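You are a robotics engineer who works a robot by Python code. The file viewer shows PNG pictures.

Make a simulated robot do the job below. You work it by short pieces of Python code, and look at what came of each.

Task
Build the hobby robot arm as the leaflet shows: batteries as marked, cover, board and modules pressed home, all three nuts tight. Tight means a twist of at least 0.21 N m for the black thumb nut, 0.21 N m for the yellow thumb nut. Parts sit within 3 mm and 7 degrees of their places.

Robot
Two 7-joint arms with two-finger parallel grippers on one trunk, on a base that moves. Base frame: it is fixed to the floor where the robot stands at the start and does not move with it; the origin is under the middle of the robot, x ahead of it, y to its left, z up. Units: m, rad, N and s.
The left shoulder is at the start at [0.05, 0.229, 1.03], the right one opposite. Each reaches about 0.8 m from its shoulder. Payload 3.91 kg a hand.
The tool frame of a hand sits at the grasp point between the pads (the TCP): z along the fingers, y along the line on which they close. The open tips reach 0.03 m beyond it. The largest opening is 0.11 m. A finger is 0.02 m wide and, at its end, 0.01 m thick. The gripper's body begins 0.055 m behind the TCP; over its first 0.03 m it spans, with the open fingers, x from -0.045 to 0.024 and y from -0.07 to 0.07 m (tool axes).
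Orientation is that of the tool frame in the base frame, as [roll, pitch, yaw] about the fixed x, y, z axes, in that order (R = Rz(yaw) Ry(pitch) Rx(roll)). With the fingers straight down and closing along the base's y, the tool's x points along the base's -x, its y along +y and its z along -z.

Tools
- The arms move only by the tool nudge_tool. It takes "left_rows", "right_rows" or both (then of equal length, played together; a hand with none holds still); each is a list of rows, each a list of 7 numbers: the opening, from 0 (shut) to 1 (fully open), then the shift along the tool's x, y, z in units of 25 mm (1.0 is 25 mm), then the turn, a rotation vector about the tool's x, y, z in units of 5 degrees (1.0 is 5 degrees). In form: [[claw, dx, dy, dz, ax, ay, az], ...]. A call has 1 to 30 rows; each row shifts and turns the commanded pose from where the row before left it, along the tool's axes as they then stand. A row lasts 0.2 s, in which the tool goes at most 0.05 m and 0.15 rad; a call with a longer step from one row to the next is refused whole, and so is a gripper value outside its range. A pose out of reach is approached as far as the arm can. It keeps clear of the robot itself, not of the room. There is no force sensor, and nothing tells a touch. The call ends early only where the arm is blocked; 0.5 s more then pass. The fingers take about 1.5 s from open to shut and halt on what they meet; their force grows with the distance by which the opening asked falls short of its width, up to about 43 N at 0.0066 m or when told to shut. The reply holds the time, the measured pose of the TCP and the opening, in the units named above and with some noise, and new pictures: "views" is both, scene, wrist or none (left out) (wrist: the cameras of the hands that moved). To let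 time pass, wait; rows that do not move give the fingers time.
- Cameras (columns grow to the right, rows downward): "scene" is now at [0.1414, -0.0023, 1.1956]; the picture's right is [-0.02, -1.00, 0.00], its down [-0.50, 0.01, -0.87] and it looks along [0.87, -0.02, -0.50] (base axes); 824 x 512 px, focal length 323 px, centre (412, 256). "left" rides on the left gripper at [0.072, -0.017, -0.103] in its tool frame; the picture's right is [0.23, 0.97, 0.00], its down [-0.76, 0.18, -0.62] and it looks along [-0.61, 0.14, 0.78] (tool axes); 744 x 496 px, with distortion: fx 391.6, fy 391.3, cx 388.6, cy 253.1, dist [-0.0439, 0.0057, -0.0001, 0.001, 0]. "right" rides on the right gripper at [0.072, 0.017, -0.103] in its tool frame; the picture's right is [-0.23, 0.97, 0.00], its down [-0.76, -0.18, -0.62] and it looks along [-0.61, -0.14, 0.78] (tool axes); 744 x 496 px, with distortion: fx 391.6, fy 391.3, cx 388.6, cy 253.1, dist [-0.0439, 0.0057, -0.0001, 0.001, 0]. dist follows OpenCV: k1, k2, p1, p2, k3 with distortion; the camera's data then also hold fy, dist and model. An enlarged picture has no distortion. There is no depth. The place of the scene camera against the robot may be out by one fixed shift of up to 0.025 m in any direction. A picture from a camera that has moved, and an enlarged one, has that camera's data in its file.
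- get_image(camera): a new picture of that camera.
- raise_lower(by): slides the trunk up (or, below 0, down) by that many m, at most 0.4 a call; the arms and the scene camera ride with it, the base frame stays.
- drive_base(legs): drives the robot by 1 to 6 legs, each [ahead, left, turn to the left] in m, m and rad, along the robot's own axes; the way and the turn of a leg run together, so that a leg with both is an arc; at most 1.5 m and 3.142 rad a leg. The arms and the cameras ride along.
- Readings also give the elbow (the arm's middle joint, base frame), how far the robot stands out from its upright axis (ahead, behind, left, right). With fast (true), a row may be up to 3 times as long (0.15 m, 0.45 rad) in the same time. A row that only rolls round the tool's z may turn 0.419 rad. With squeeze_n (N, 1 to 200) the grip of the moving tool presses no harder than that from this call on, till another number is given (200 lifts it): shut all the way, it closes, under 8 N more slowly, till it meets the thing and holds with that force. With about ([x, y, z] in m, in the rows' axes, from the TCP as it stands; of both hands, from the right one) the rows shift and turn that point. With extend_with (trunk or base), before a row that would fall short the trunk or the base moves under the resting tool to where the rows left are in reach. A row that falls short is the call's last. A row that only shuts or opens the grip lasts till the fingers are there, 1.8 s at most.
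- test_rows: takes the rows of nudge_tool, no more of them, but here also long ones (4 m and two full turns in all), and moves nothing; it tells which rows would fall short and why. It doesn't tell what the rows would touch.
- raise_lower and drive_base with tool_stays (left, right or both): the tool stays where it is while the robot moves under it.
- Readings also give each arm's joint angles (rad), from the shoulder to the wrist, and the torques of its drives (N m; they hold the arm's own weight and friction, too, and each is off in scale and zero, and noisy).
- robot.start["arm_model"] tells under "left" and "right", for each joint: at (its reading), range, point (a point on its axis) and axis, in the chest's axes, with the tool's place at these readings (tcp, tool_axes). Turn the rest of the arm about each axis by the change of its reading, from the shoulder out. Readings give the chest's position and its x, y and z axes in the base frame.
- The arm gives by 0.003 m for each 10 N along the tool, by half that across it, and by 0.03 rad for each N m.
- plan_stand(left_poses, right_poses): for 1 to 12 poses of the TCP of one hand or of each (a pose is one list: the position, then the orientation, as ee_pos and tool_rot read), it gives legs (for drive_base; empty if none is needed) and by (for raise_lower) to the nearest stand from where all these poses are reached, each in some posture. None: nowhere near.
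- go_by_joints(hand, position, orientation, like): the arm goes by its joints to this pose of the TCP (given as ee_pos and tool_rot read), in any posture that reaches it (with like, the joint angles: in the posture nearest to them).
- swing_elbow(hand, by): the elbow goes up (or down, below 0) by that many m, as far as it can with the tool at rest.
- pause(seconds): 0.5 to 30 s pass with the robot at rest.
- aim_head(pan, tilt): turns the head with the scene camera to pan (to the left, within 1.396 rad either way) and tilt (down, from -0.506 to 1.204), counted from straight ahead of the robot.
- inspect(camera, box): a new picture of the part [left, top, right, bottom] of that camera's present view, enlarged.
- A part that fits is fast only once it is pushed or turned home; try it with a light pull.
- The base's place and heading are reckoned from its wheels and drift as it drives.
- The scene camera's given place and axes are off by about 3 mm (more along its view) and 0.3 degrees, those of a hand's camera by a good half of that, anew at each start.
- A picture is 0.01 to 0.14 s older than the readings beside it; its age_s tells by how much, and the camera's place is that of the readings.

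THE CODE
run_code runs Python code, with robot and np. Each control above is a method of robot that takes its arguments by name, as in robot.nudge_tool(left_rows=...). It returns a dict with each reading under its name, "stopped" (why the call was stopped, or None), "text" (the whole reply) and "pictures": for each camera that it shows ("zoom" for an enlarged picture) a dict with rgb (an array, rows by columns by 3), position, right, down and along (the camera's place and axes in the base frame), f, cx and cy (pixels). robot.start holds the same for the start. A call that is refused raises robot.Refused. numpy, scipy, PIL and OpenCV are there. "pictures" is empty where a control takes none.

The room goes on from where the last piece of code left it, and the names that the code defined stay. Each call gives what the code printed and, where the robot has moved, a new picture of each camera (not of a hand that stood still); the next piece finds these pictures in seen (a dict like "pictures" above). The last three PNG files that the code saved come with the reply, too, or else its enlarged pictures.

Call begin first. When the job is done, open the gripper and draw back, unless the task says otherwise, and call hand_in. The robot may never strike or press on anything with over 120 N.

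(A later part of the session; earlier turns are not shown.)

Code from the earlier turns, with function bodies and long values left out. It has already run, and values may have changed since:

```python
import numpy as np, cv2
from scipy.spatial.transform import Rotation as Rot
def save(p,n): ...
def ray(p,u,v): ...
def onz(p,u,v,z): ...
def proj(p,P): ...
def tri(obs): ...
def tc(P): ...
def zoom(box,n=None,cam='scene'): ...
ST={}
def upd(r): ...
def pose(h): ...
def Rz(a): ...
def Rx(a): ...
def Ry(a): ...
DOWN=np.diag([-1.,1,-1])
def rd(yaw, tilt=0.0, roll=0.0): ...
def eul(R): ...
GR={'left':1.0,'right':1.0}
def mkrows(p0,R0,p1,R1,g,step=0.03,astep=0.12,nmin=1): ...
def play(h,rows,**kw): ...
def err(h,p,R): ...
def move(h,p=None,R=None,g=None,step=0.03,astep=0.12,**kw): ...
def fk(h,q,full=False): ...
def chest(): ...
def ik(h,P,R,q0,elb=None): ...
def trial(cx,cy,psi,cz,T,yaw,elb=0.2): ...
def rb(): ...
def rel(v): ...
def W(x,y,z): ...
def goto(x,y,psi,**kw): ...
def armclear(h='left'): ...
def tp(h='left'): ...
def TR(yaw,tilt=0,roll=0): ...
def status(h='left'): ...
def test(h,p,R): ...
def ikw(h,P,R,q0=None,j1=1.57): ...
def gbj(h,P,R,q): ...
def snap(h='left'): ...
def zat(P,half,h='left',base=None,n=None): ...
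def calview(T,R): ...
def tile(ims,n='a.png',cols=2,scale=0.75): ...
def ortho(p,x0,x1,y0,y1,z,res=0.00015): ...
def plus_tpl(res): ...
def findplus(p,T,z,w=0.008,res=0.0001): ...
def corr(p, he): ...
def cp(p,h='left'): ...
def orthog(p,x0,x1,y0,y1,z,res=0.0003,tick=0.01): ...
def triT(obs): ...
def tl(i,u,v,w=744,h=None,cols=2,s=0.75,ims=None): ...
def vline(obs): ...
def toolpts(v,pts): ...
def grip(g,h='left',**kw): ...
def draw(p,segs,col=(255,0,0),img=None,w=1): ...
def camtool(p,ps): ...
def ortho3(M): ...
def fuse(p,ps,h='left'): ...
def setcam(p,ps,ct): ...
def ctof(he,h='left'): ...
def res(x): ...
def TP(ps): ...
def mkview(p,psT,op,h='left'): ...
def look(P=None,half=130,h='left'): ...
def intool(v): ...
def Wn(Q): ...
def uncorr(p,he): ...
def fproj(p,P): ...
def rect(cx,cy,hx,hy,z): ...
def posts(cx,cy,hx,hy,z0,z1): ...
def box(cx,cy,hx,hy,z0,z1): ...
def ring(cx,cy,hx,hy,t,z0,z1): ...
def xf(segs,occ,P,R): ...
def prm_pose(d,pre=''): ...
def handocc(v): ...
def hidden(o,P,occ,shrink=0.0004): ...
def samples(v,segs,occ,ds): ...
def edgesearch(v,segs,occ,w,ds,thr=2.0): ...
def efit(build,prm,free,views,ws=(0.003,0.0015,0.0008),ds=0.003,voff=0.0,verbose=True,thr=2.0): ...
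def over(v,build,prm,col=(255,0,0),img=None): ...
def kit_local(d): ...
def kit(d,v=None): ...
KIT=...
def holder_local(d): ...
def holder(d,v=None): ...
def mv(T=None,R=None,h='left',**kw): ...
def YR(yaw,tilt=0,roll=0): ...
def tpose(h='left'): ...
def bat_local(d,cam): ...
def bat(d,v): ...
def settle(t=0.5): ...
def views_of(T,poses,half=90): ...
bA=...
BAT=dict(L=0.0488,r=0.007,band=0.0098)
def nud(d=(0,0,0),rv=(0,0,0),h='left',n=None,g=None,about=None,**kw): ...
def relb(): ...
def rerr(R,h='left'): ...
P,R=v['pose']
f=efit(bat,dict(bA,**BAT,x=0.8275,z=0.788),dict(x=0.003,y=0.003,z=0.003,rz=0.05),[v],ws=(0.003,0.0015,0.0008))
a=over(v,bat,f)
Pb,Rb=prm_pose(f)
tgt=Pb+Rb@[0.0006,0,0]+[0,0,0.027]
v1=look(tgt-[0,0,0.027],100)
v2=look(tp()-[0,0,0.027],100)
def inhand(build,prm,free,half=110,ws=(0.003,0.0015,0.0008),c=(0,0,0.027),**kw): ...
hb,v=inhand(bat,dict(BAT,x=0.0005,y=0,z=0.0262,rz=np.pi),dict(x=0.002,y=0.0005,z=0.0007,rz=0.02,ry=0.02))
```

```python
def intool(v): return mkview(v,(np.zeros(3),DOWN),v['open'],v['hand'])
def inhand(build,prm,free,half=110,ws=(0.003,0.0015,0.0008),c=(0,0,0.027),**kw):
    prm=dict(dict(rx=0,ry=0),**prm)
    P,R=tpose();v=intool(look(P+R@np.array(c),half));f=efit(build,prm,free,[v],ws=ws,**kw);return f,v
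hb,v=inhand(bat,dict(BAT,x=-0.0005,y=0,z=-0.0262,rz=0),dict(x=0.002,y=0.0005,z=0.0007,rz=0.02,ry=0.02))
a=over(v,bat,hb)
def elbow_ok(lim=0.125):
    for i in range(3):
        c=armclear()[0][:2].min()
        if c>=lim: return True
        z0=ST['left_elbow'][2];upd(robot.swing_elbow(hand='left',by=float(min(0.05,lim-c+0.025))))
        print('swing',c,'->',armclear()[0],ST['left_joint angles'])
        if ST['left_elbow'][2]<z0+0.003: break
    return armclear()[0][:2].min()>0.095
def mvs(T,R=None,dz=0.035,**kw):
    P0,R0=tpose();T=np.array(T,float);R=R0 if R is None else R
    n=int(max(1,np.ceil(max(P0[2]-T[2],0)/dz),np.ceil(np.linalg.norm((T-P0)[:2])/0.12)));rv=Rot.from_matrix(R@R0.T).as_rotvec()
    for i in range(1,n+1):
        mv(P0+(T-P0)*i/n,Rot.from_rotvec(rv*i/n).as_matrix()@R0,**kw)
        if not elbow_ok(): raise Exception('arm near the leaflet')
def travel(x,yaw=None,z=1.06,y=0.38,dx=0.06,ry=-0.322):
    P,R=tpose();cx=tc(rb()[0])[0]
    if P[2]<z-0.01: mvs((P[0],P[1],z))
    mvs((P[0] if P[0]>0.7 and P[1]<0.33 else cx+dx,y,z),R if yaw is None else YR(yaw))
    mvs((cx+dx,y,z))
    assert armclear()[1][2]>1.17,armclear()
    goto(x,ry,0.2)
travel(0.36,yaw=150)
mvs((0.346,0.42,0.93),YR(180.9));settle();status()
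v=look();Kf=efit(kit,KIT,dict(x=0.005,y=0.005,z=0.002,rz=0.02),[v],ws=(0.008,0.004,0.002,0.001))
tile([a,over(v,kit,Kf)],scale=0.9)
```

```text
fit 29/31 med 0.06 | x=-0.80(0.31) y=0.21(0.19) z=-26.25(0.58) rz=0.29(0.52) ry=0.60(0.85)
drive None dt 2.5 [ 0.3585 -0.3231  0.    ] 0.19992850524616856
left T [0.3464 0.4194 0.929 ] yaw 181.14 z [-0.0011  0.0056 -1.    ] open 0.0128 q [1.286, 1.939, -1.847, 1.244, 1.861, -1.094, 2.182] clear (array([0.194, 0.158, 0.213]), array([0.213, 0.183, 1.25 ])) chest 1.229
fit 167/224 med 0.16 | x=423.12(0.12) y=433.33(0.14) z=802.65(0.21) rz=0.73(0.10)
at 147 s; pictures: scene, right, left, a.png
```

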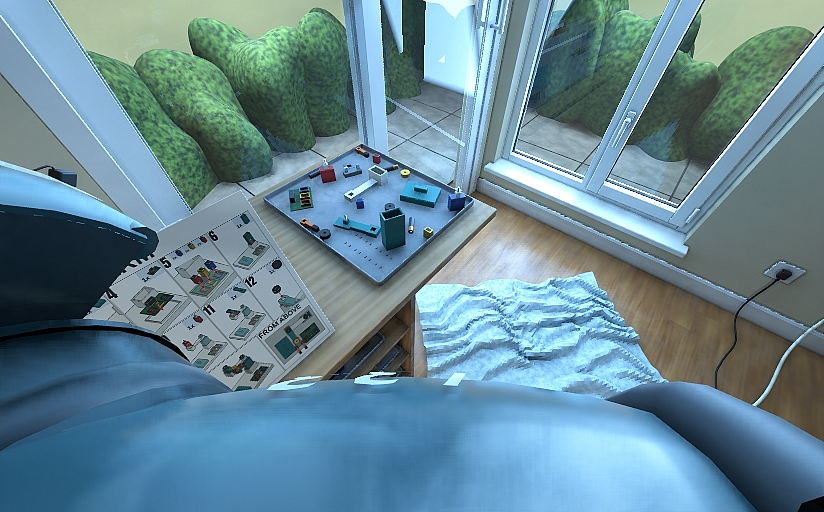

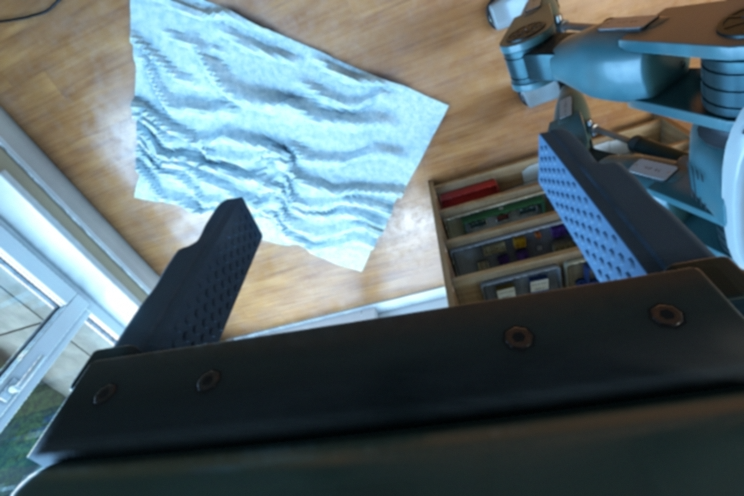

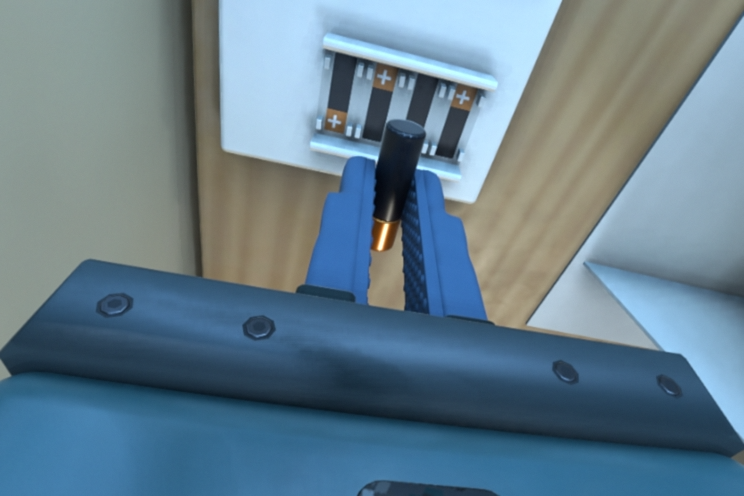

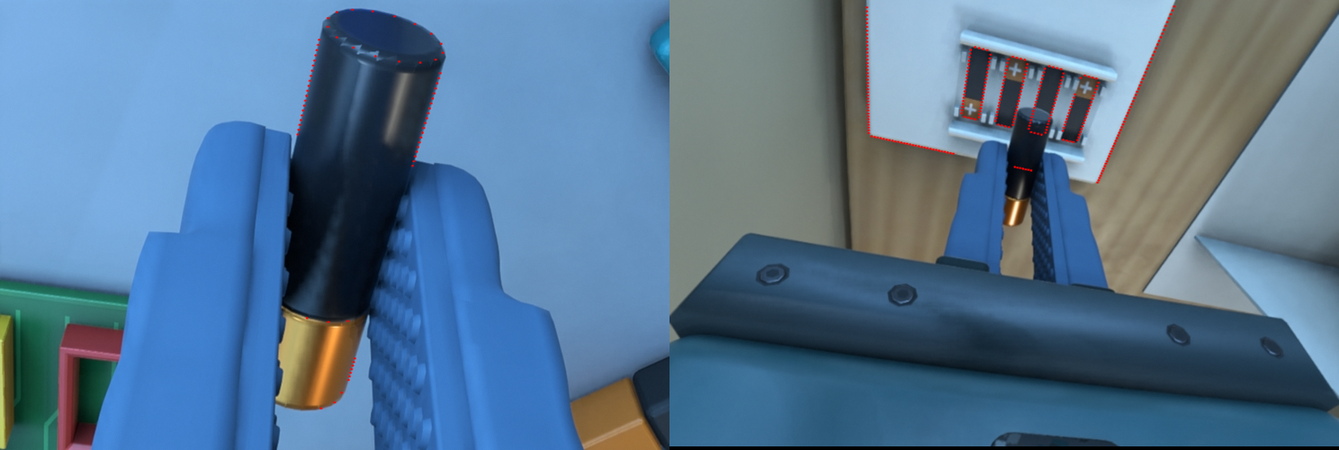

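```python
def kitall(d,v=None):
    a,b=kit_local(d);c,e=holder_local(d)
    if d.get('cover',0): c=[];e=[]
    return xf(a+c,b+e+d.get('extra',[]),*prm_pose(d))
def hpose(v): return v['pose'][0],v['pose'][1]@DOWN
def held(v,hf):
    P,R=hpose(v);p,r=prm_pose(hf);return P+R@p,R@r
def heldocc(v,build,hf):
    P,R=hpose(v);return xf([],build(hf,intool(v))[1],P,R)[1]
def inflate(occ,m): return [(c,R,h+m) for c,R,h in occ]
KC=dict(KIT)
def kfit(vs,ws=(0.003,0.0015,0.0008),sig=0.003,verbose=True):
    global KC
    f=efit(kitall,KC,dict(x=sig,y=sig,z=0.001,rz=0.01),vs,ws=ws,verbose=verbose)
    KC.update({k:f[k] for k in('x','y','z','rz')});return f
def kpt(p,yaw=0,f=None):
    P,R=prm_pose(f or KC);return P+R@np.array(p,float),R@Rz(np.radians(yaw))
def delta(cur,tgt): return tgt[0]-cur[0],np.degrees(Rot.from_matrix(tgt[1]@cur[1].T).as_rotvec())
def measure(build,hf,tgtfn,zc,half=150):
    z=look(zc,half);vs=[z,z['full']]
    for v in vs: v['occ']=inflate(heldocc(v,build,hf),0.0015)
    f=kfit(vs,verbose=False);cur=held(z,hf);d,rv=delta(cur,tgtfn())
    print('kit %d/%d'%(f['_in'],f['_n']),prm_pose(f)[0]*1000,round(np.degrees(f['rz']),2),'| to go mm',(d*1000).round(2),'deg',rv.round(2))
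    return z,cur,d,rv
def servo(build,hf,tgtfn,zc,up,tol=0.0004,n=4,half=150,rtol=0.5,meas=None):
    for i in range(n):
        z,cur,d,rv=(meas or measure)(build,hf,tgtfn,zc,half)
        d=d+[0,0,up]
        if np.linalg.norm(d[:2])<tol and abs(d[2])<0.0015 and np.linalg.norm(rv)<rtol: break
        if i==n-1: break
        if np.linalg.norm(d)<0.0009:   # small steps are swallowed: go by way of a higher point
            nud((0,0,0.003));d=d-[0,0,0.003]
        nud(d,rv,about=cur[0]+tp()-z['pose'][0]);settle();elbow_ok()
    return z,cur,d-[0,0,up],rv
KC.update({k:Kf[k] for k in('x','y','z','rz')})
def slot(i): return lambda: kpt((KIT['bx']+(0.0006 if i%2 else -0.0006),KIT['by']+(i-1.5)*0.023,0.007),180 if i%2 else 0)
hb['ry']=0;hb['rz']=0.002
T=slot(3)()[0]
mvs(T+[0,0,0.026+0.04],YR(180.8));settle();status()
z,cur,d,rv=servo(bat,hb,slot(3),T,0.02)
save(over(z,kitall,KC),'a.png');status()
```

```text
left T [0.3455 0.4478 0.876 ] yaw 180.68 z [ 0.003  -0.0026 -1.    ] open 0.0128 q [1.356, 1.73, -2.168, 0.937, 2.159, -0.974, 1.962] clear (array([0.168, 0.142, 0.244]), array([0.266, 0.206, 1.225])) chest 1.2291
kit 356/426 [423.0693 432.9553 803.786 ] 0.73 | to go mm [ -1.25   1.38 -38.87] deg [ 0.12  0.18 -0.02]
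kit 294/373 [422.3229 434.0913 804.0944] 0.83 | to go mm [ -0.2  -0.2 -19.8] deg [0.18 0.21 0.05]
left T [0.3436 0.4505 0.8571] yaw 180.68 z [ 0.003  -0.0026 -1.    ] open 0.0128 q [1.353, 1.66, -2.304, 0.874, 2.323, -0.915, 1.887] clear (array([0.162, 0.135, 0.245]), array([0.284, 0.212, 1.219])) chest 1.2291
at 151 s; pictures: scene, left, a.png
```

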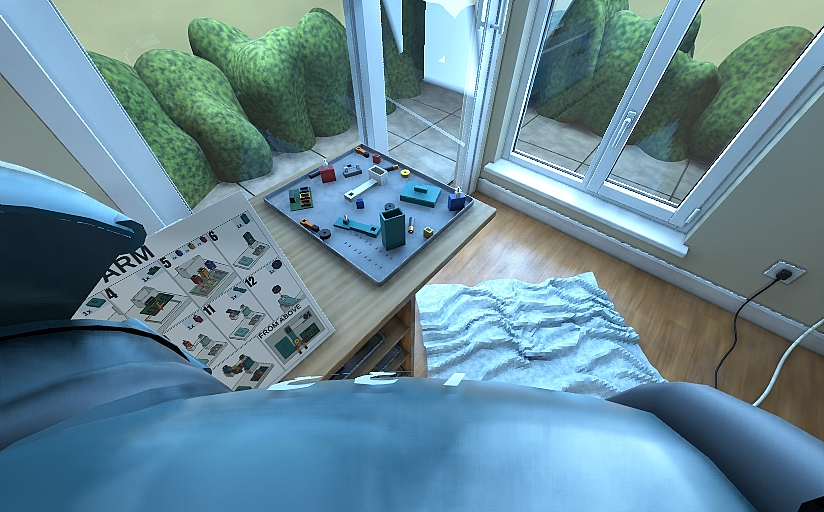

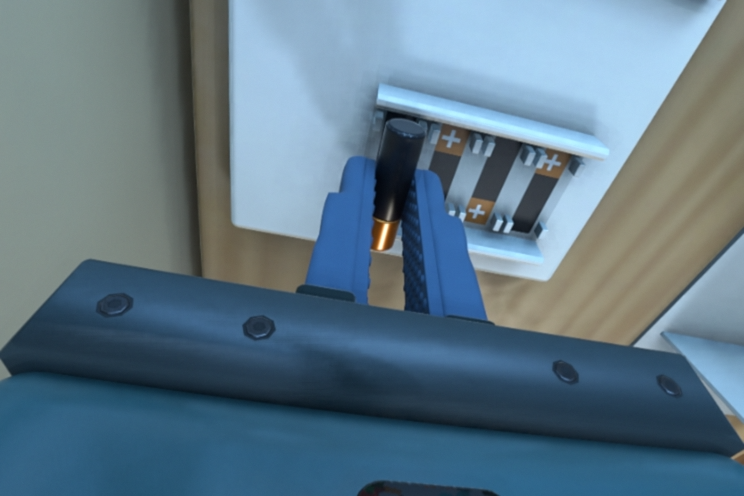

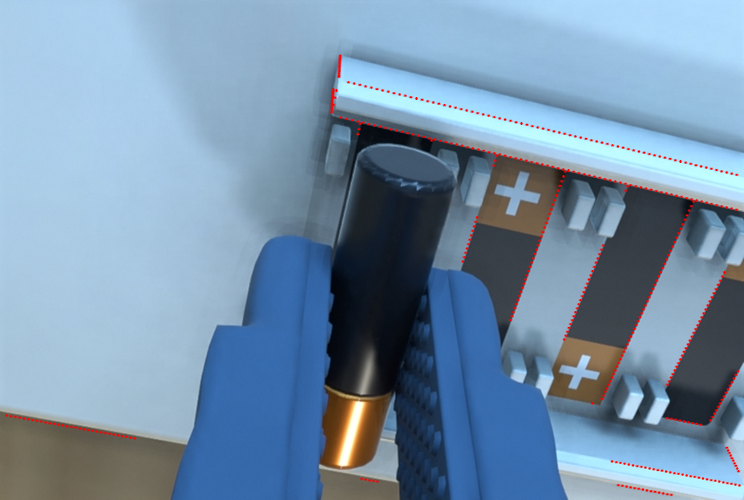

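```python
nud((-0.0002,-0.0002,-0.010),n=2);settle();z1,cur,d,rv=measure(bat,hb,slot(3),T)
nud((d[0],d[1],d[2]+0.0008),n=3);settle();z2,cur,d,rv=measure(bat,hb,slot(3),T)
f,v=inhand(bat,hb,dict(x=0.002,y=0.0005,z=0.0007,rz=0.02,ry=0.02));status()
tile([z1,z2],scale=0.9)
```

```text
kit 265/340 [423.2642 433.4066 804.1181] 0.83 | to go mm [  0.52  -1.05 -10.79] deg [0.16 0.18 0.03]
kit 243/332 [423.3186 433.613  804.0159] 0.82 | to go mm [ 0.85  0.65 -0.36] deg [ 0.21 -0.07 -0.  ]
fit 27/32 med 0.08 | x=-1.12(0.36) y=0.19(0.19) z=-26.18(0.59) rz=0.49(0.51) ry=-0.44(0.80)
left T [0.3438 0.45   0.838 ] yaw 180.68 z [-0.001  -0.0036 -1.    ] open 0.0128 q [1.299, 1.581, -2.426, 0.822, 2.534, -0.853, 1.801] clear (array([0.155, 0.128, 0.246]), array([0.305, 0.216, 1.212])) chest 1.229
at 153 s; pictures: scene, left, a.png
```

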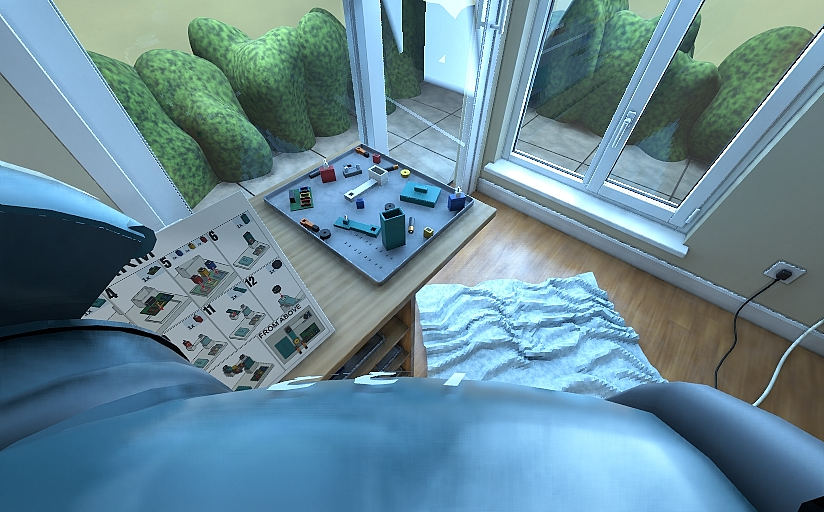

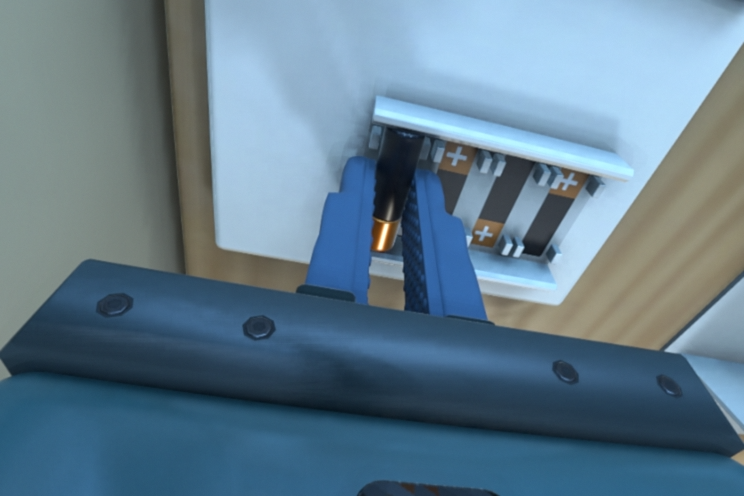

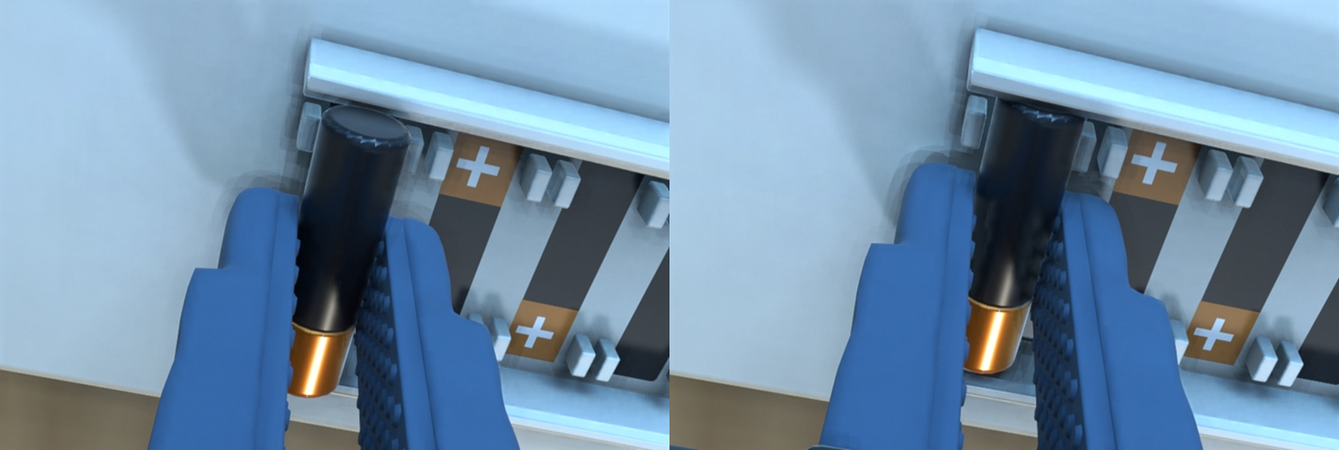

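```python
nud((0.0005,0.0004,-0.002));settle();measure(bat,hb,slot(3),T)
grip(0.19);settle();nud((0,0,0.05),n=3);grip(0.7);settle()
z=look(T,120);kfit([z,z['full']])
def checkbat(z,i):
    P,R=slot(i)();f=efit(bat,dict(BAT,x=P[0],y=P[1],z=P[2],rz=np.arctan2(R[1,0],R[0,0])),dict(x=0.001,y=0.001,z=0.002,rz=0.02),[z],ws=(0.002,0.001,0.0007),verbose=False)
    print('battery',i,f['_in'],f['_n'],'off mm',(prm_pose(f)[0]-P)*1000);return f
f=checkbat(z,3);save(over(z,bat,f),'a.png')
```

```text
kit 249/341 [423.6253 434.1177 803.2554] 0.8 | to go mm [0.89 0.44 1.51] deg [ 0.21 -0.11  0.06]
fit 406/535 med 0.16 | x=423.25(0.08) y=433.66(0.12) z=802.11(0.18) rz=0.88(0.08)
battery 3 52 63 off mm [-0.1388  0.1091 -1.1554]
at 158 s; pictures: scene, left, a.png
```

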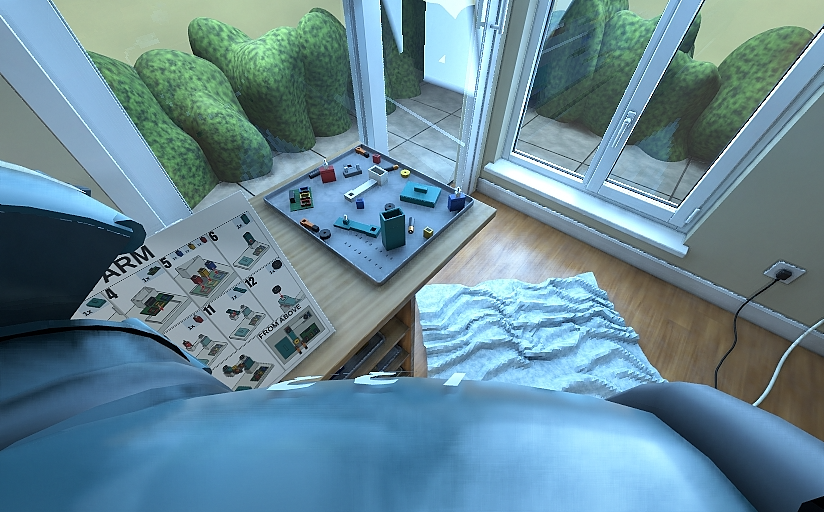

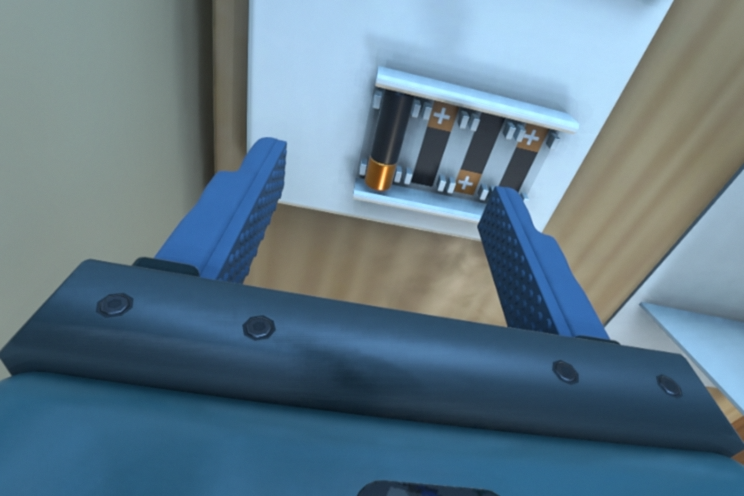

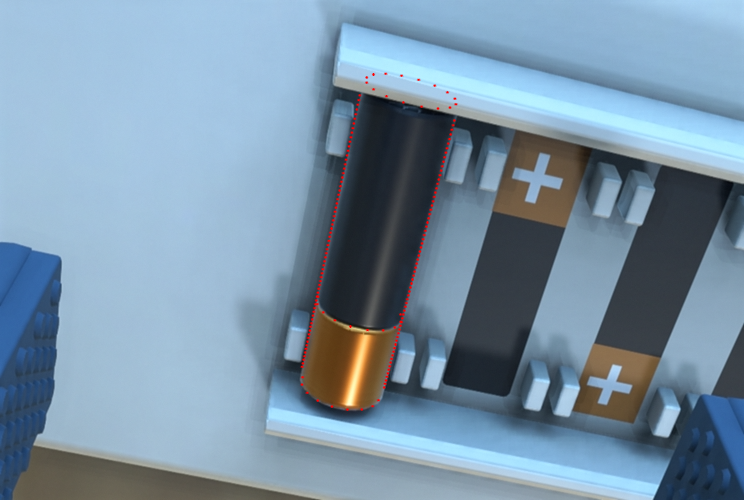

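```python
travel(0.62,yaw=100)
mvs((0.80,0.30,1.04),YR(70));mvs((0.86,0.10,1.02),YR(40));settle();status()
F1=look();
mvs((0.90,0.10,1.0),YR(130));settle();status();F2=look()
mvs((0.95,0.09,1.0),YR(80,-10));settle();status();F3=look()
tile([F1,F2],scale=0.9)
```

```text
drive None dt 2.3 [ 0.6273 -0.3185  0.    ] 0.20092850524616857
left T [0.8579 0.0999 1.0203] yaw 40.07 z [ 0.0014 -0.0048 -1.    ] open 0.0772 q [1.152, 1.574, -1.241, 2.262, 1.517, -1.499, 1.187] clear (array([0.175, 0.174, 0.287]), array([0.585, 0.223, 1.23 ])) chest 1.2318
left T [0.9012 0.0995 0.9992] yaw 129.52 z [-0.0016 -0.0052 -1.    ] open 0.0772 q [1.136, 1.417, -1.267, 2.121, 1.454, -1.496, 2.756] clear (array([0.162, 0.162, 0.325]), array([0.628, 0.226, 1.213])) chest 1.2354
left T [0.9499 0.0904 0.9988] yaw 80.24 z [-0.0309 -0.1703 -0.9849] open 0.0772 q [1.232, 1.278, -1.318, 1.892, 1.627, -1.492, 1.791] clear (array([0.166, 0.167, 0.373]), array([0.671, 0.223, 1.202])) chest 1.2333
at 178 s; pictures: scene, right, left, a.png
```

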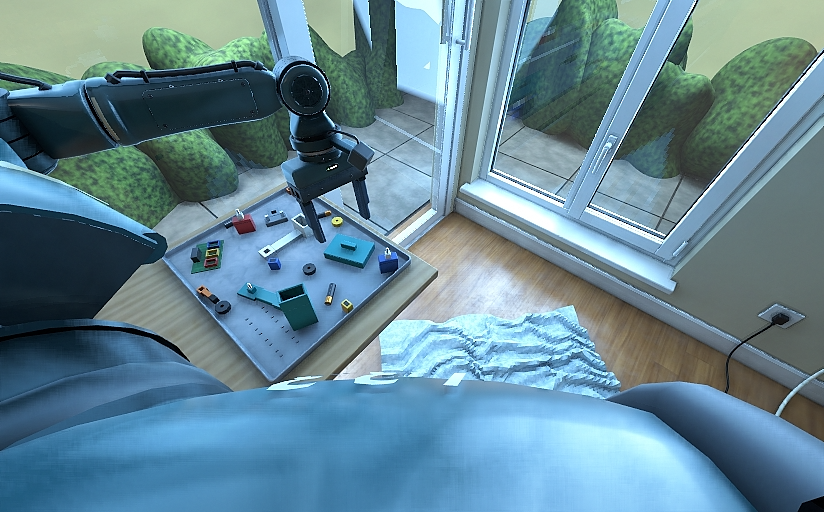

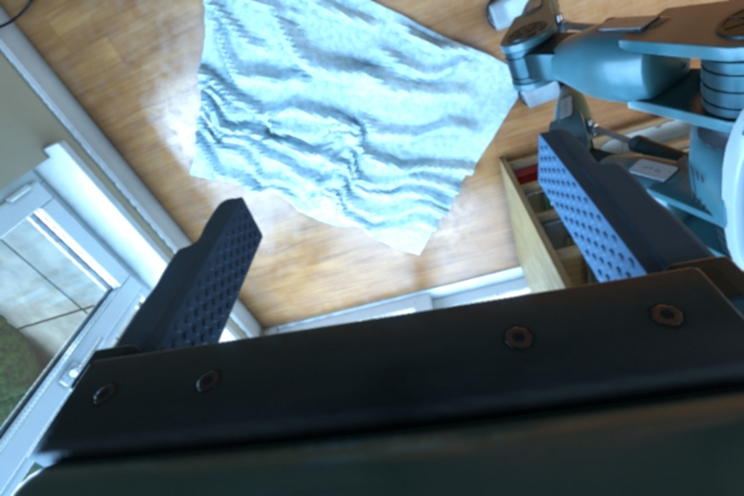

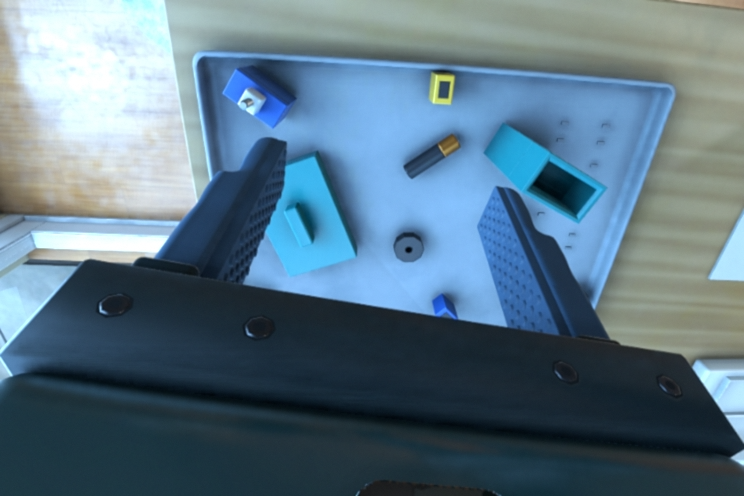

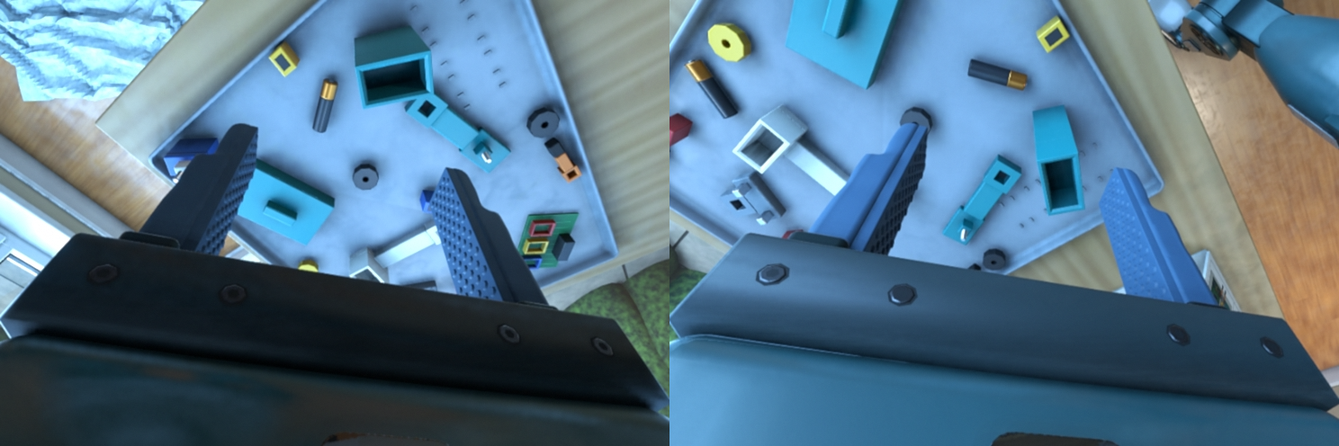

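```python
def t2(u,v,i): return (u/0.9-744*i,v/0.9)
print('table edge',onz(F1,*t2(97,124,0),0.778),onz(F1,*t2(200,8,0),0.778),onz(F2,*t2(1190,140,1),0.778),onz(F2,*t2(1150,25,1),0.778))
print(tri([(F1,*t2(430,52,0)),(F2,*t2(1047,214,1)),(F3,578,223)]),tri([(F1,*t2(362,107,0)),(F2,*t2(1077,158,1)),(F3,553,155)]))
def col_local(d):
    segs=rect(0,0,d['hx'],d['hy'],d['h'])+rect(0,0,d['hx'],d['hy'],0)+posts(0,0,d['hx'],d['hy'],0,d['h'])+rect(0,0,d['hx']-d['t'],d['hy']-d['t'],d['h']-d['c'])
    return segs,ring(0,0,d['hx'],d['hy'],d['t'],0,d['h']-d['c'])+ring(0,0,d['hx'],d['hy'],0.0015,0,d['h'])
def col(d,v=None): return xf(*col_local(d),*prm_pose(d))
print(onz(F3,505,123,0.782),onz(F3,485,152,0.782))
for p in(F1,F2,F3): pass
save(orthog(F1,0.72,1.12,0.02,0.30,0.782,0.0005,0.02),'a.png')
```

```text
table edge [ 1.1081 -0.0074  0.778 ] [ 0.9391 -0.008   0.778 ] [0.7409 0.0092 0.778 ] [ 0.8584 -0.0021  0.778 ]
(array([0.8069, 0.1327, 0.8649]), [0.0172, 0.0086, 0.0087]) (array([0.8559, 0.0928, 0.9059]), [0.0128, 0.0052, 0.0078])
[0.8445 0.0903 0.782 ] [0.8572 0.1152 0.782 ]
at 178 s; pictures: a.png
```

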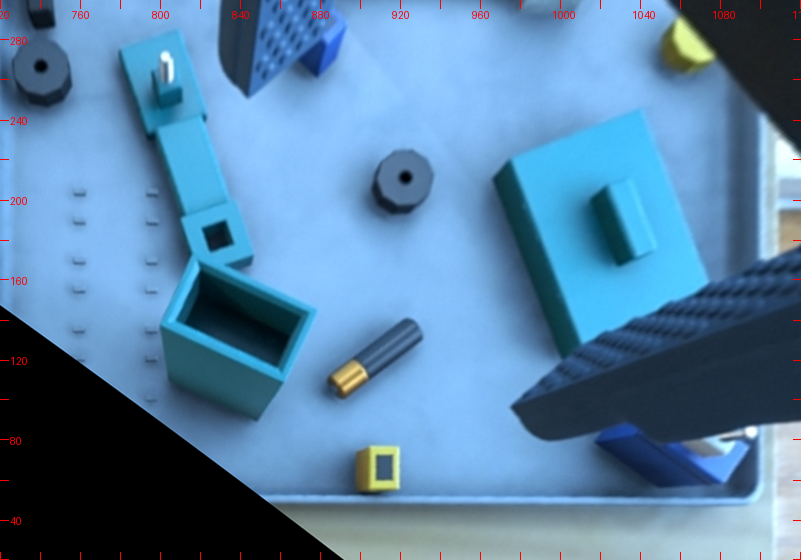

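```python
FS=[F1,F2,F3]
print(tri([(F1,*t2(430,52,0)),(F2,*t2(1084,209,1)),(F3,607,188)]),tri([(F1,*t2(362,107,0)),(F2,*t2(1039,163,1)),(F3,528,190)]))
c0=dict(x=0.8295,y=0.1128,z=0.782,rz=np.radians(-25),hx=0.024,hy=0.014,h=0.085,t=0.0035,c=0.001)
COL=efit(col,c0,dict(x=0.003,y=0.003,z=0.002,rz=0.05,hx=0.001,hy=0.001,h=0.006,t=0.001,c=0.001),FS,ws=(0.006,0.004,0.002,0.001),voff=0.0004)
def cov_local(d):
    segs=rect(0,0,d['hx'],d['hy'],d['h'])+rect(0,0,d['hx'],d['hy'],0)+posts(0,0,d['hx'],d['hy'],0,d['h'])+rect(0,0,d['kx'],d['ky'],d['kh'])+rect(0,0,d['kx'],d['ky'],d['h'])+posts(0,0,d['kx'],d['ky'],d['h'],d['kh'])
    return segs,[box(0,0,d['hx'],d['hy'],0,d['h']),box(0,0,d['kx'],d['ky'],0,d['kh'])]
def cov(d,v=None): return xf(*cov_local(d),*prm_pose(d))
v0=dict(x=1.019,y=0.180,z=0.782,rz=np.radians(22),hx=0.034,hy=0.049,h=0.02,kx=0.006,ky=0.018,kh=0.036)
COV=efit(cov,v0,dict(x=0.003,y=0.003,z=0.002,rz=0.05,hx=0.002,hy=0.002,h=0.004,kx=0.002,ky=0.002,kh=0.005),FS,ws=(0.006,0.004,0.002,0.001),voff=0.0004)
bD=efit(bat,dict(BAT,x=0.906,y=0.118,z=0.7885,rz=np.radians(217)),dict(x=0.003,y=0.003,z=0.002,rz=0.05),FS,ws=(0.004,0.002,0.001),voff=0.0004)
tile([over(v,bat,bD,img=over(v,cov,COV,img=over(v,col,COL))) for v in(F1,F3)],scale=0.9)
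```

```text
(array([0.8047, 0.1102, 0.8814]), [0.0002, 0.0005, 0.0007]) (array([0.8588, 0.1128, 0.8854]), [0.0005, 0.0016, 0.0015])
fit 336/515 med 0.13 | x=831.33(0.34) y=112.22(0.31) z=778.61(1.04) rz=-24.97(0.12) hx=22.70(0.10) hy=14.52(0.06) h=103.31(0.52) t=2.41(0.08) c=4.10(0.31)
fit 473/528 med 0.08 | x=1015.18(0.39) y=179.20(0.48) z=796.68(0.99) rz=21.09(0.07) hx=33.71(0.11) hy=49.40(0.18) h=0.12(0.12) kx=0.94(0.09) ky=18.99(0.20) kh=5.97(0.22)
fit 137/177 med 0.21 | x=904.93(0.25) y=119.72(0.29) z=787.62(0.78) rz=217.20(0.25)
at 178 s; pictures: a.png
```

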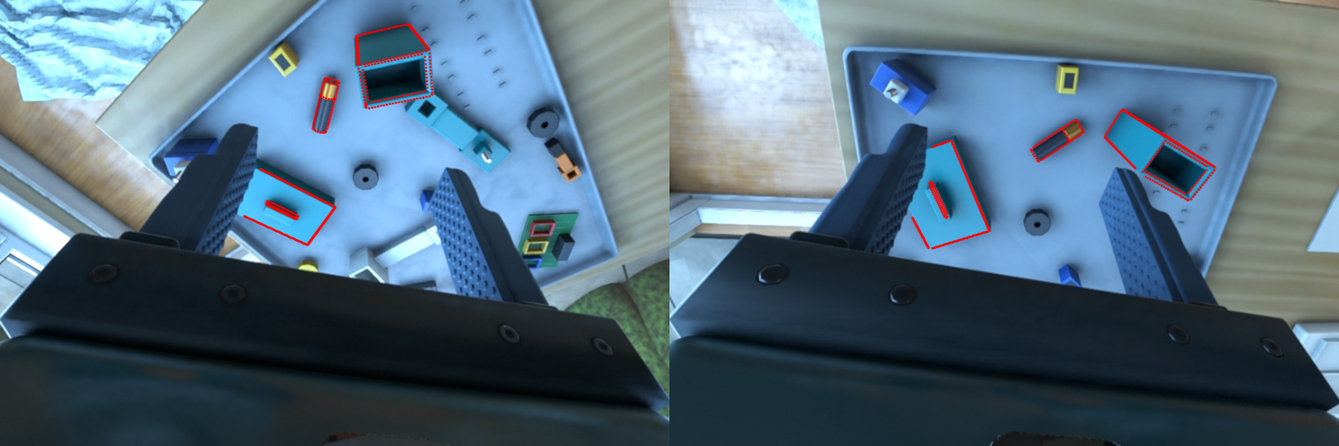

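```python
FLOOR=0.781
def approach(build,f,gp,gyaw,g,ups=(0.06,0.015),half=110,free=None,tilt=0,ws=(0.004,0.002,0.001),zc=(0,0,0)):
    """gp: TCP in the part's frame; gyaw: hand yaw against the part"""
    free=free or dict(x=0.003,y=0.003,z=0.001,rz=0.04);grip(g)
    def tg(f):
        P,R=prm_pose(f);return P+R@np.array(gp,float),R@YR(gyaw,tilt)
    P,R=tg(f);mvs(P+[0,0,ups[0]],R);ims=[]
    for k,u in enumerate(ups):
        if k>0: nud(P+[0,0,u]-v['pose'][0],rerr(R),n=2);elbow_ok()
        settle();Pp,Rp=prm_pose(f);v=look(Pp+Rp@np.array(zc,float),half);f=efit(build,f,free,[v],ws=ws);P,R=tg(f);ims.append(over(v,build,f))
    return f,P-v['pose'][0],R,ims
def close(d,R,force=20,lift=0.05):
    nud(d,rerr(R),n=2);settle();grip(0.0,squeeze_n=force);settle();w=ST['left_opening']
    if lift: nud((0,0,lift),n=3);settle()
    print('opening',w,ST['left_opening'],tp())
mvs((0.905,0.12,0.98),YR(37))
f,d,R,ims=approach(bat,bD,(0.0006,0,0.027),180,0.27,ups=(0.07,0.03),half=100)
status();print(d)
ims.append(zoom([235,170,375,330]));tile(ims,cols=3,scale=0.55)
```

```text
fit 55/63 med 0.11 | x=905.76(0.19) y=120.54(0.21) z=787.56(0.71) rz=217.17(0.35)
fit 55/63 med 0.11 | x=906.21(0.21) y=120.39(0.25) z=787.22(0.65) rz=217.27(0.34)
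left T [0.9048 0.1198 0.8434] yaw 37.2 z [-0.003   0.0023 -1.    ] open 0.0302 q [0.956, 1.279, -1.517, 1.859, 1.225, -1.119, 1.101] clear (array([0.133, 0.133, 0.324]), array([0.657, 0.22 , 1.172])) chest 1.234
[ 0.0008  0.0001 -0.0295]
at 187 s; pictures: scene, left, a.png
```

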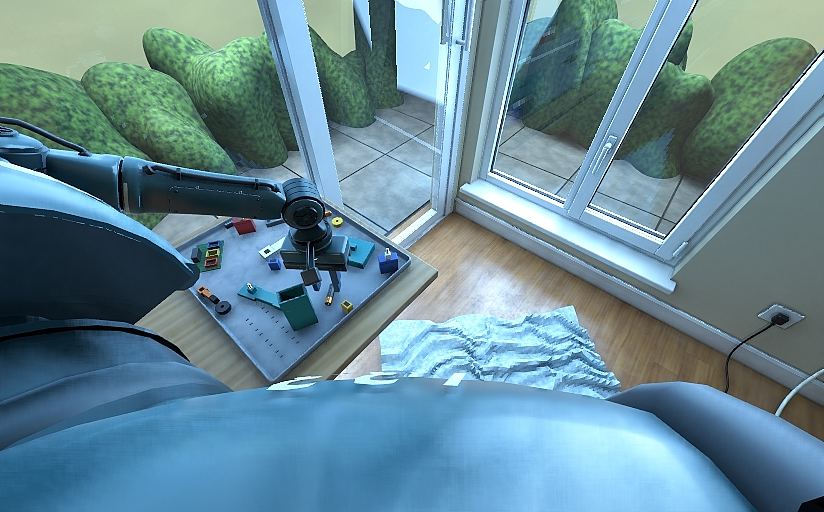

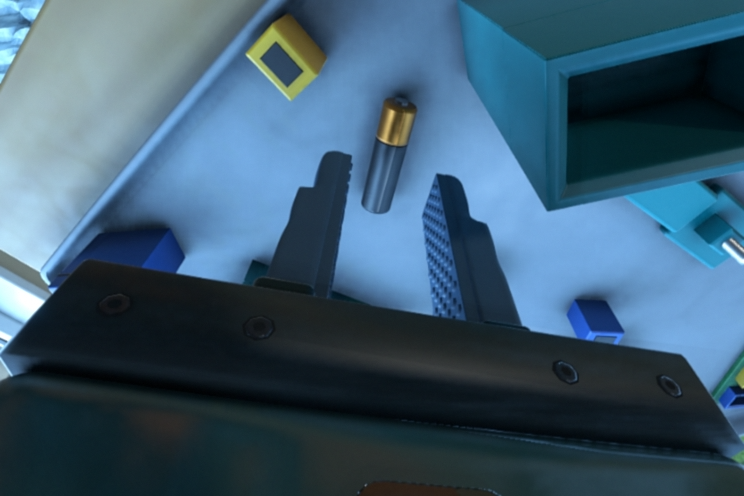

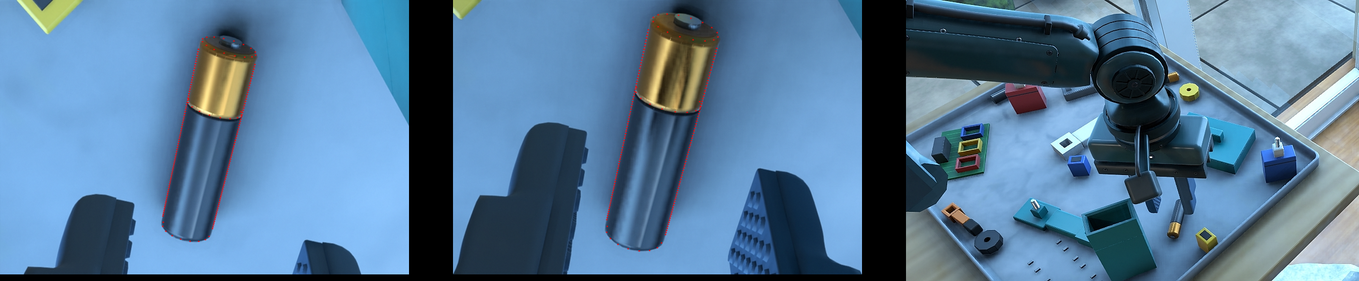

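```python
upd(robot.swing_elbow(hand='left',by=0.04));settle()
v=look(prm_pose(f)[0],100);f=efit(bat,f,dict(x=0.003,y=0.003,z=0.001,rz=0.04),[v]);P,Rr=prm_pose(f);d=P+Rr@[0.0006,0,0.027]-v['pose'][0];print(d)
close(d,R,lift=0.12);status()
hb,v=inhand(bat,dict(BAT,x=0.0005,y=0,z=-0.0268,rz=np.pi),dict(x=0.002,y=0.0005,z=0.0006,rz=0.01,ry=0.01));a=over(v,bat,hb)
travel(0.36,yaw=20)
T=slot(1)()[0]
mvs(T+[0,0,0.027+0.09],YR(0.8));settle();v=look();v['occ']=inflate(heldocc(v,bat,hb),0.002);kfit([v],ws=(0.006,0.004,0.002,0.001),sig=0.005)
T=slot(1)()[0];mvs(T+[0,0,0.027+0.04],YR(0.8));settle()
z,cur,d,rv=servo(bat,hb,slot(1),T,0.018)
tile([a,over(z,kitall,KC)],scale=0.8);status()
```

```text
fit 57/63 med 0.10 | x=906.23(0.21) y=120.51(0.25) z=787.00(0.65) rz=217.13(0.35)
[ 0.0003  0.0002 -0.0298]
opening 0.0128 0.0128 [0.9055 0.1203 0.9341]
left T [0.9055 0.1203 0.9341] yaw 37.2 z [ 0.0006 -0.0041 -1.    ] open 0.0128 q [1.679, 1.374, -2.063, 2.007, 1.424, -1.21, 1.101] clear (array([0.184, 0.183, 0.324]), array([0.645, 0.225, 1.232])) chest 1.2329
fit 31/33 med 0.11 | x=0.13(0.29) y=0.35(0.17) z=-26.53(0.53) rz=180.18(0.38) ry=-0.09(0.51)
drive None dt 2.4 [ 0.3577 -0.3189  0.    ] 0.20492850524616857
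swing 0.12 -> [0.159 0.138 0.19 ] [1.714, 2.042, -1.895, 1.391, 1.545, -1.367, -0.742]
fit 332/390 med 0.16 | x=422.99(0.06) y=432.87(0.05) z=803.27(0.13) rz=0.93(0.04)
swing 0.117 -> [0.175 0.133 0.197] [1.496, 1.951, -2.032, 1.279, 1.766, -1.077, -0.92]
swing 0.124 -> [0.195 0.138 0.196] [1.169, 1.857, -1.974, 1.246, 2.009, -0.887, -0.986]
kit 389/470 [423.7412 433.8145 802.4504] 1.01 | to go mm [  0.99   1.01 -42.39] deg [-0.01 -0.23  0.08]
kit 310/410 [423.8049 432.9397 803.1189] 0.93 | to go mm [  0.     0.22 -17.46] deg [0.1  0.49 0.08]
kit 317/410 [424.7191 433.2892 802.2201] 0.94 | to go mm [  0.5   -0.66 -18.24] deg [ 0.11 -0.16 -0.42]
kit 313/413 [424.8624 433.5695 802.0877] 1.01 | to go mm [ -0.38   0.13 -18.05] deg [-0.08 -0.16  0.13]
left T [0.3473 0.4035 0.8543] yaw 0.71 z [-0.      0.0006 -1.    ] open 0.0128 q [1.183, 1.791, -2.077, 1.189, 2.093, -0.819, -1.03] clear (array([0.185, 0.128, 0.197]), array([0.249, 0.199, 1.242])) chest 1.2316
at 217 s; pictures: scene, right, left, a.png
```

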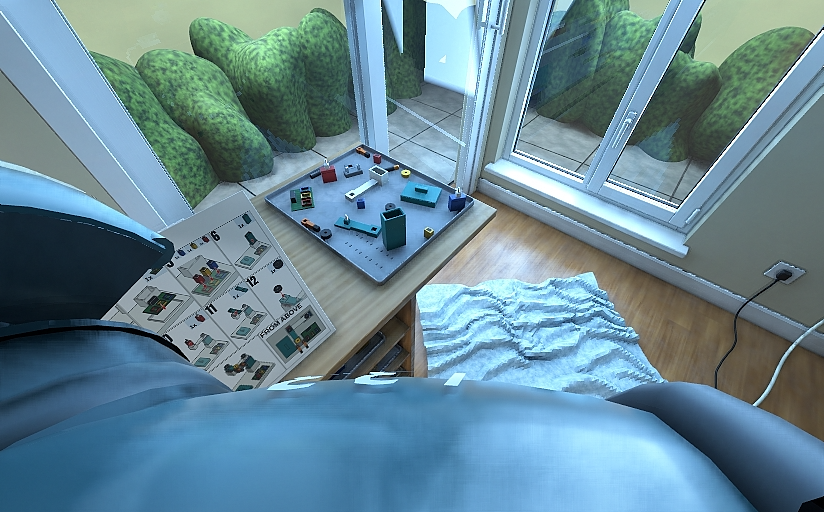

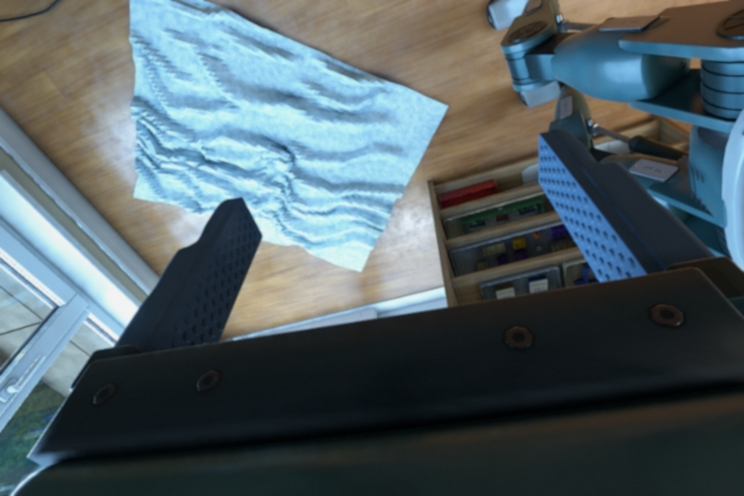

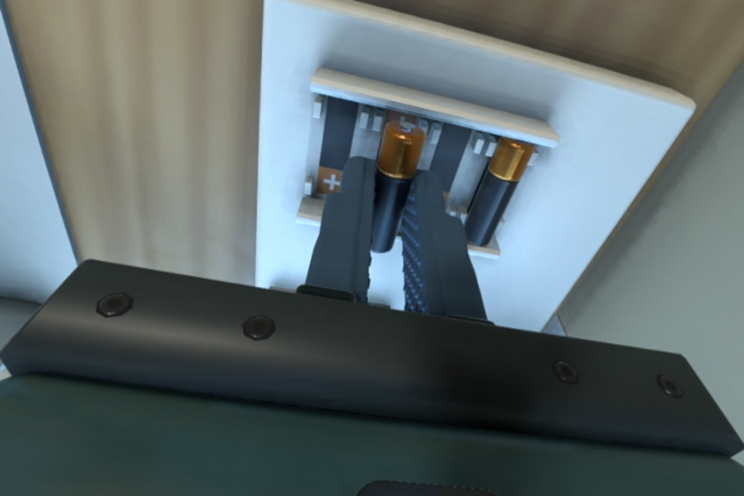

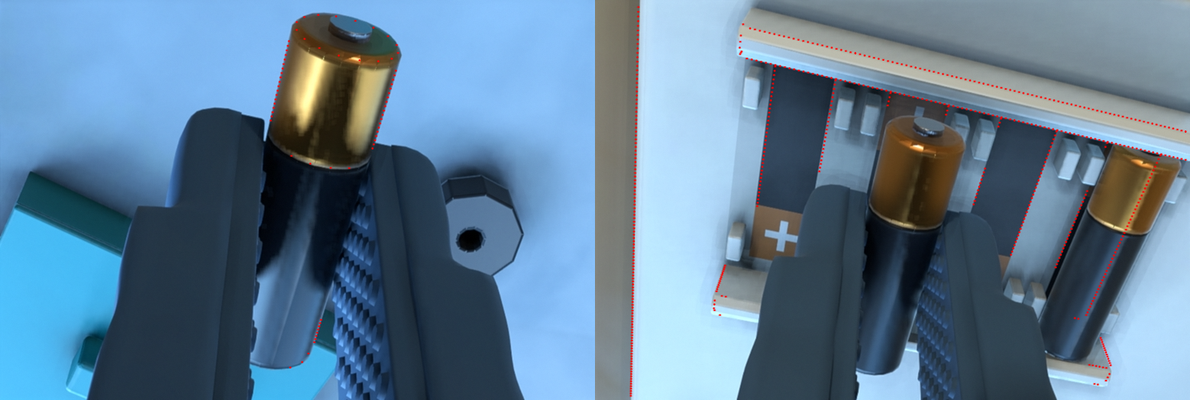

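```python
def addbat(i): KC['extra']=KC.get('extra',[])+[box(KIT['bx'],KIT['by']+(i-1.5)*0.023,0.025,0.0075,0.002,0.0145)]
addbat(3)
def lower(build,hf,tgtfn,T,d,steps,half=150,meas=None):
    zs=[]
    for up in steps:
        nud((d[0],d[1],d[2]+up),n=2);settle();z,cur,d,rv=(meas or measure)(build,hf,tgtfn,T,half);zs.append(z)
    return zs,d
zs,d=lower(bat,hb,slot(1),T,d,(0.009,0.001,-0.0012))
status()
grip(0.19);settle();nud((0,0,0.05),n=3);grip(0.7);settle();addbat(1)
z=look(T,120);kfit([z,z['full']]);f=checkbat(z,1);tile([zs[-1],over(z,bat,f)],scale=0.8)
```

```text
kit 271/348 [424.736  433.5859 801.8095] 0.98 | to go mm [-0.57 -0.26 -9.59] deg [ 0.03 -0.19  0.09]
kit 276/339 [424.3068 433.217  801.749 ] 0.87 | to go mm [-0.66 -0.28 -0.93] deg [-0.04 -0.17  0.08]
kit 273/331 [424.169  433.8499 802.0416] 0.85 | to go mm [-0.66 -0.18  0.7 ] deg [-0.08  0.01  0.09]
left T [0.3471 0.4038 0.8345] yaw 0.59 z [ 0.002   0.0006 -1.    ] open 0.0128 q [1.192, 1.735, -2.169, 1.14, 2.19, -0.759, -1.082] clear (array([0.177, 0.121, 0.2  ]), array([0.263, 0.204, 1.234])) chest 1.2316
fit 413/525 med 0.09 | x=424.28(0.07) y=433.80(0.08) z=802.94(0.13) rz=0.96(0.06)
battery 1 52 63 off mm [ 0.4569  0.0772 -1.1106]
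at 224 s; pictures: scene, left, a.png
```

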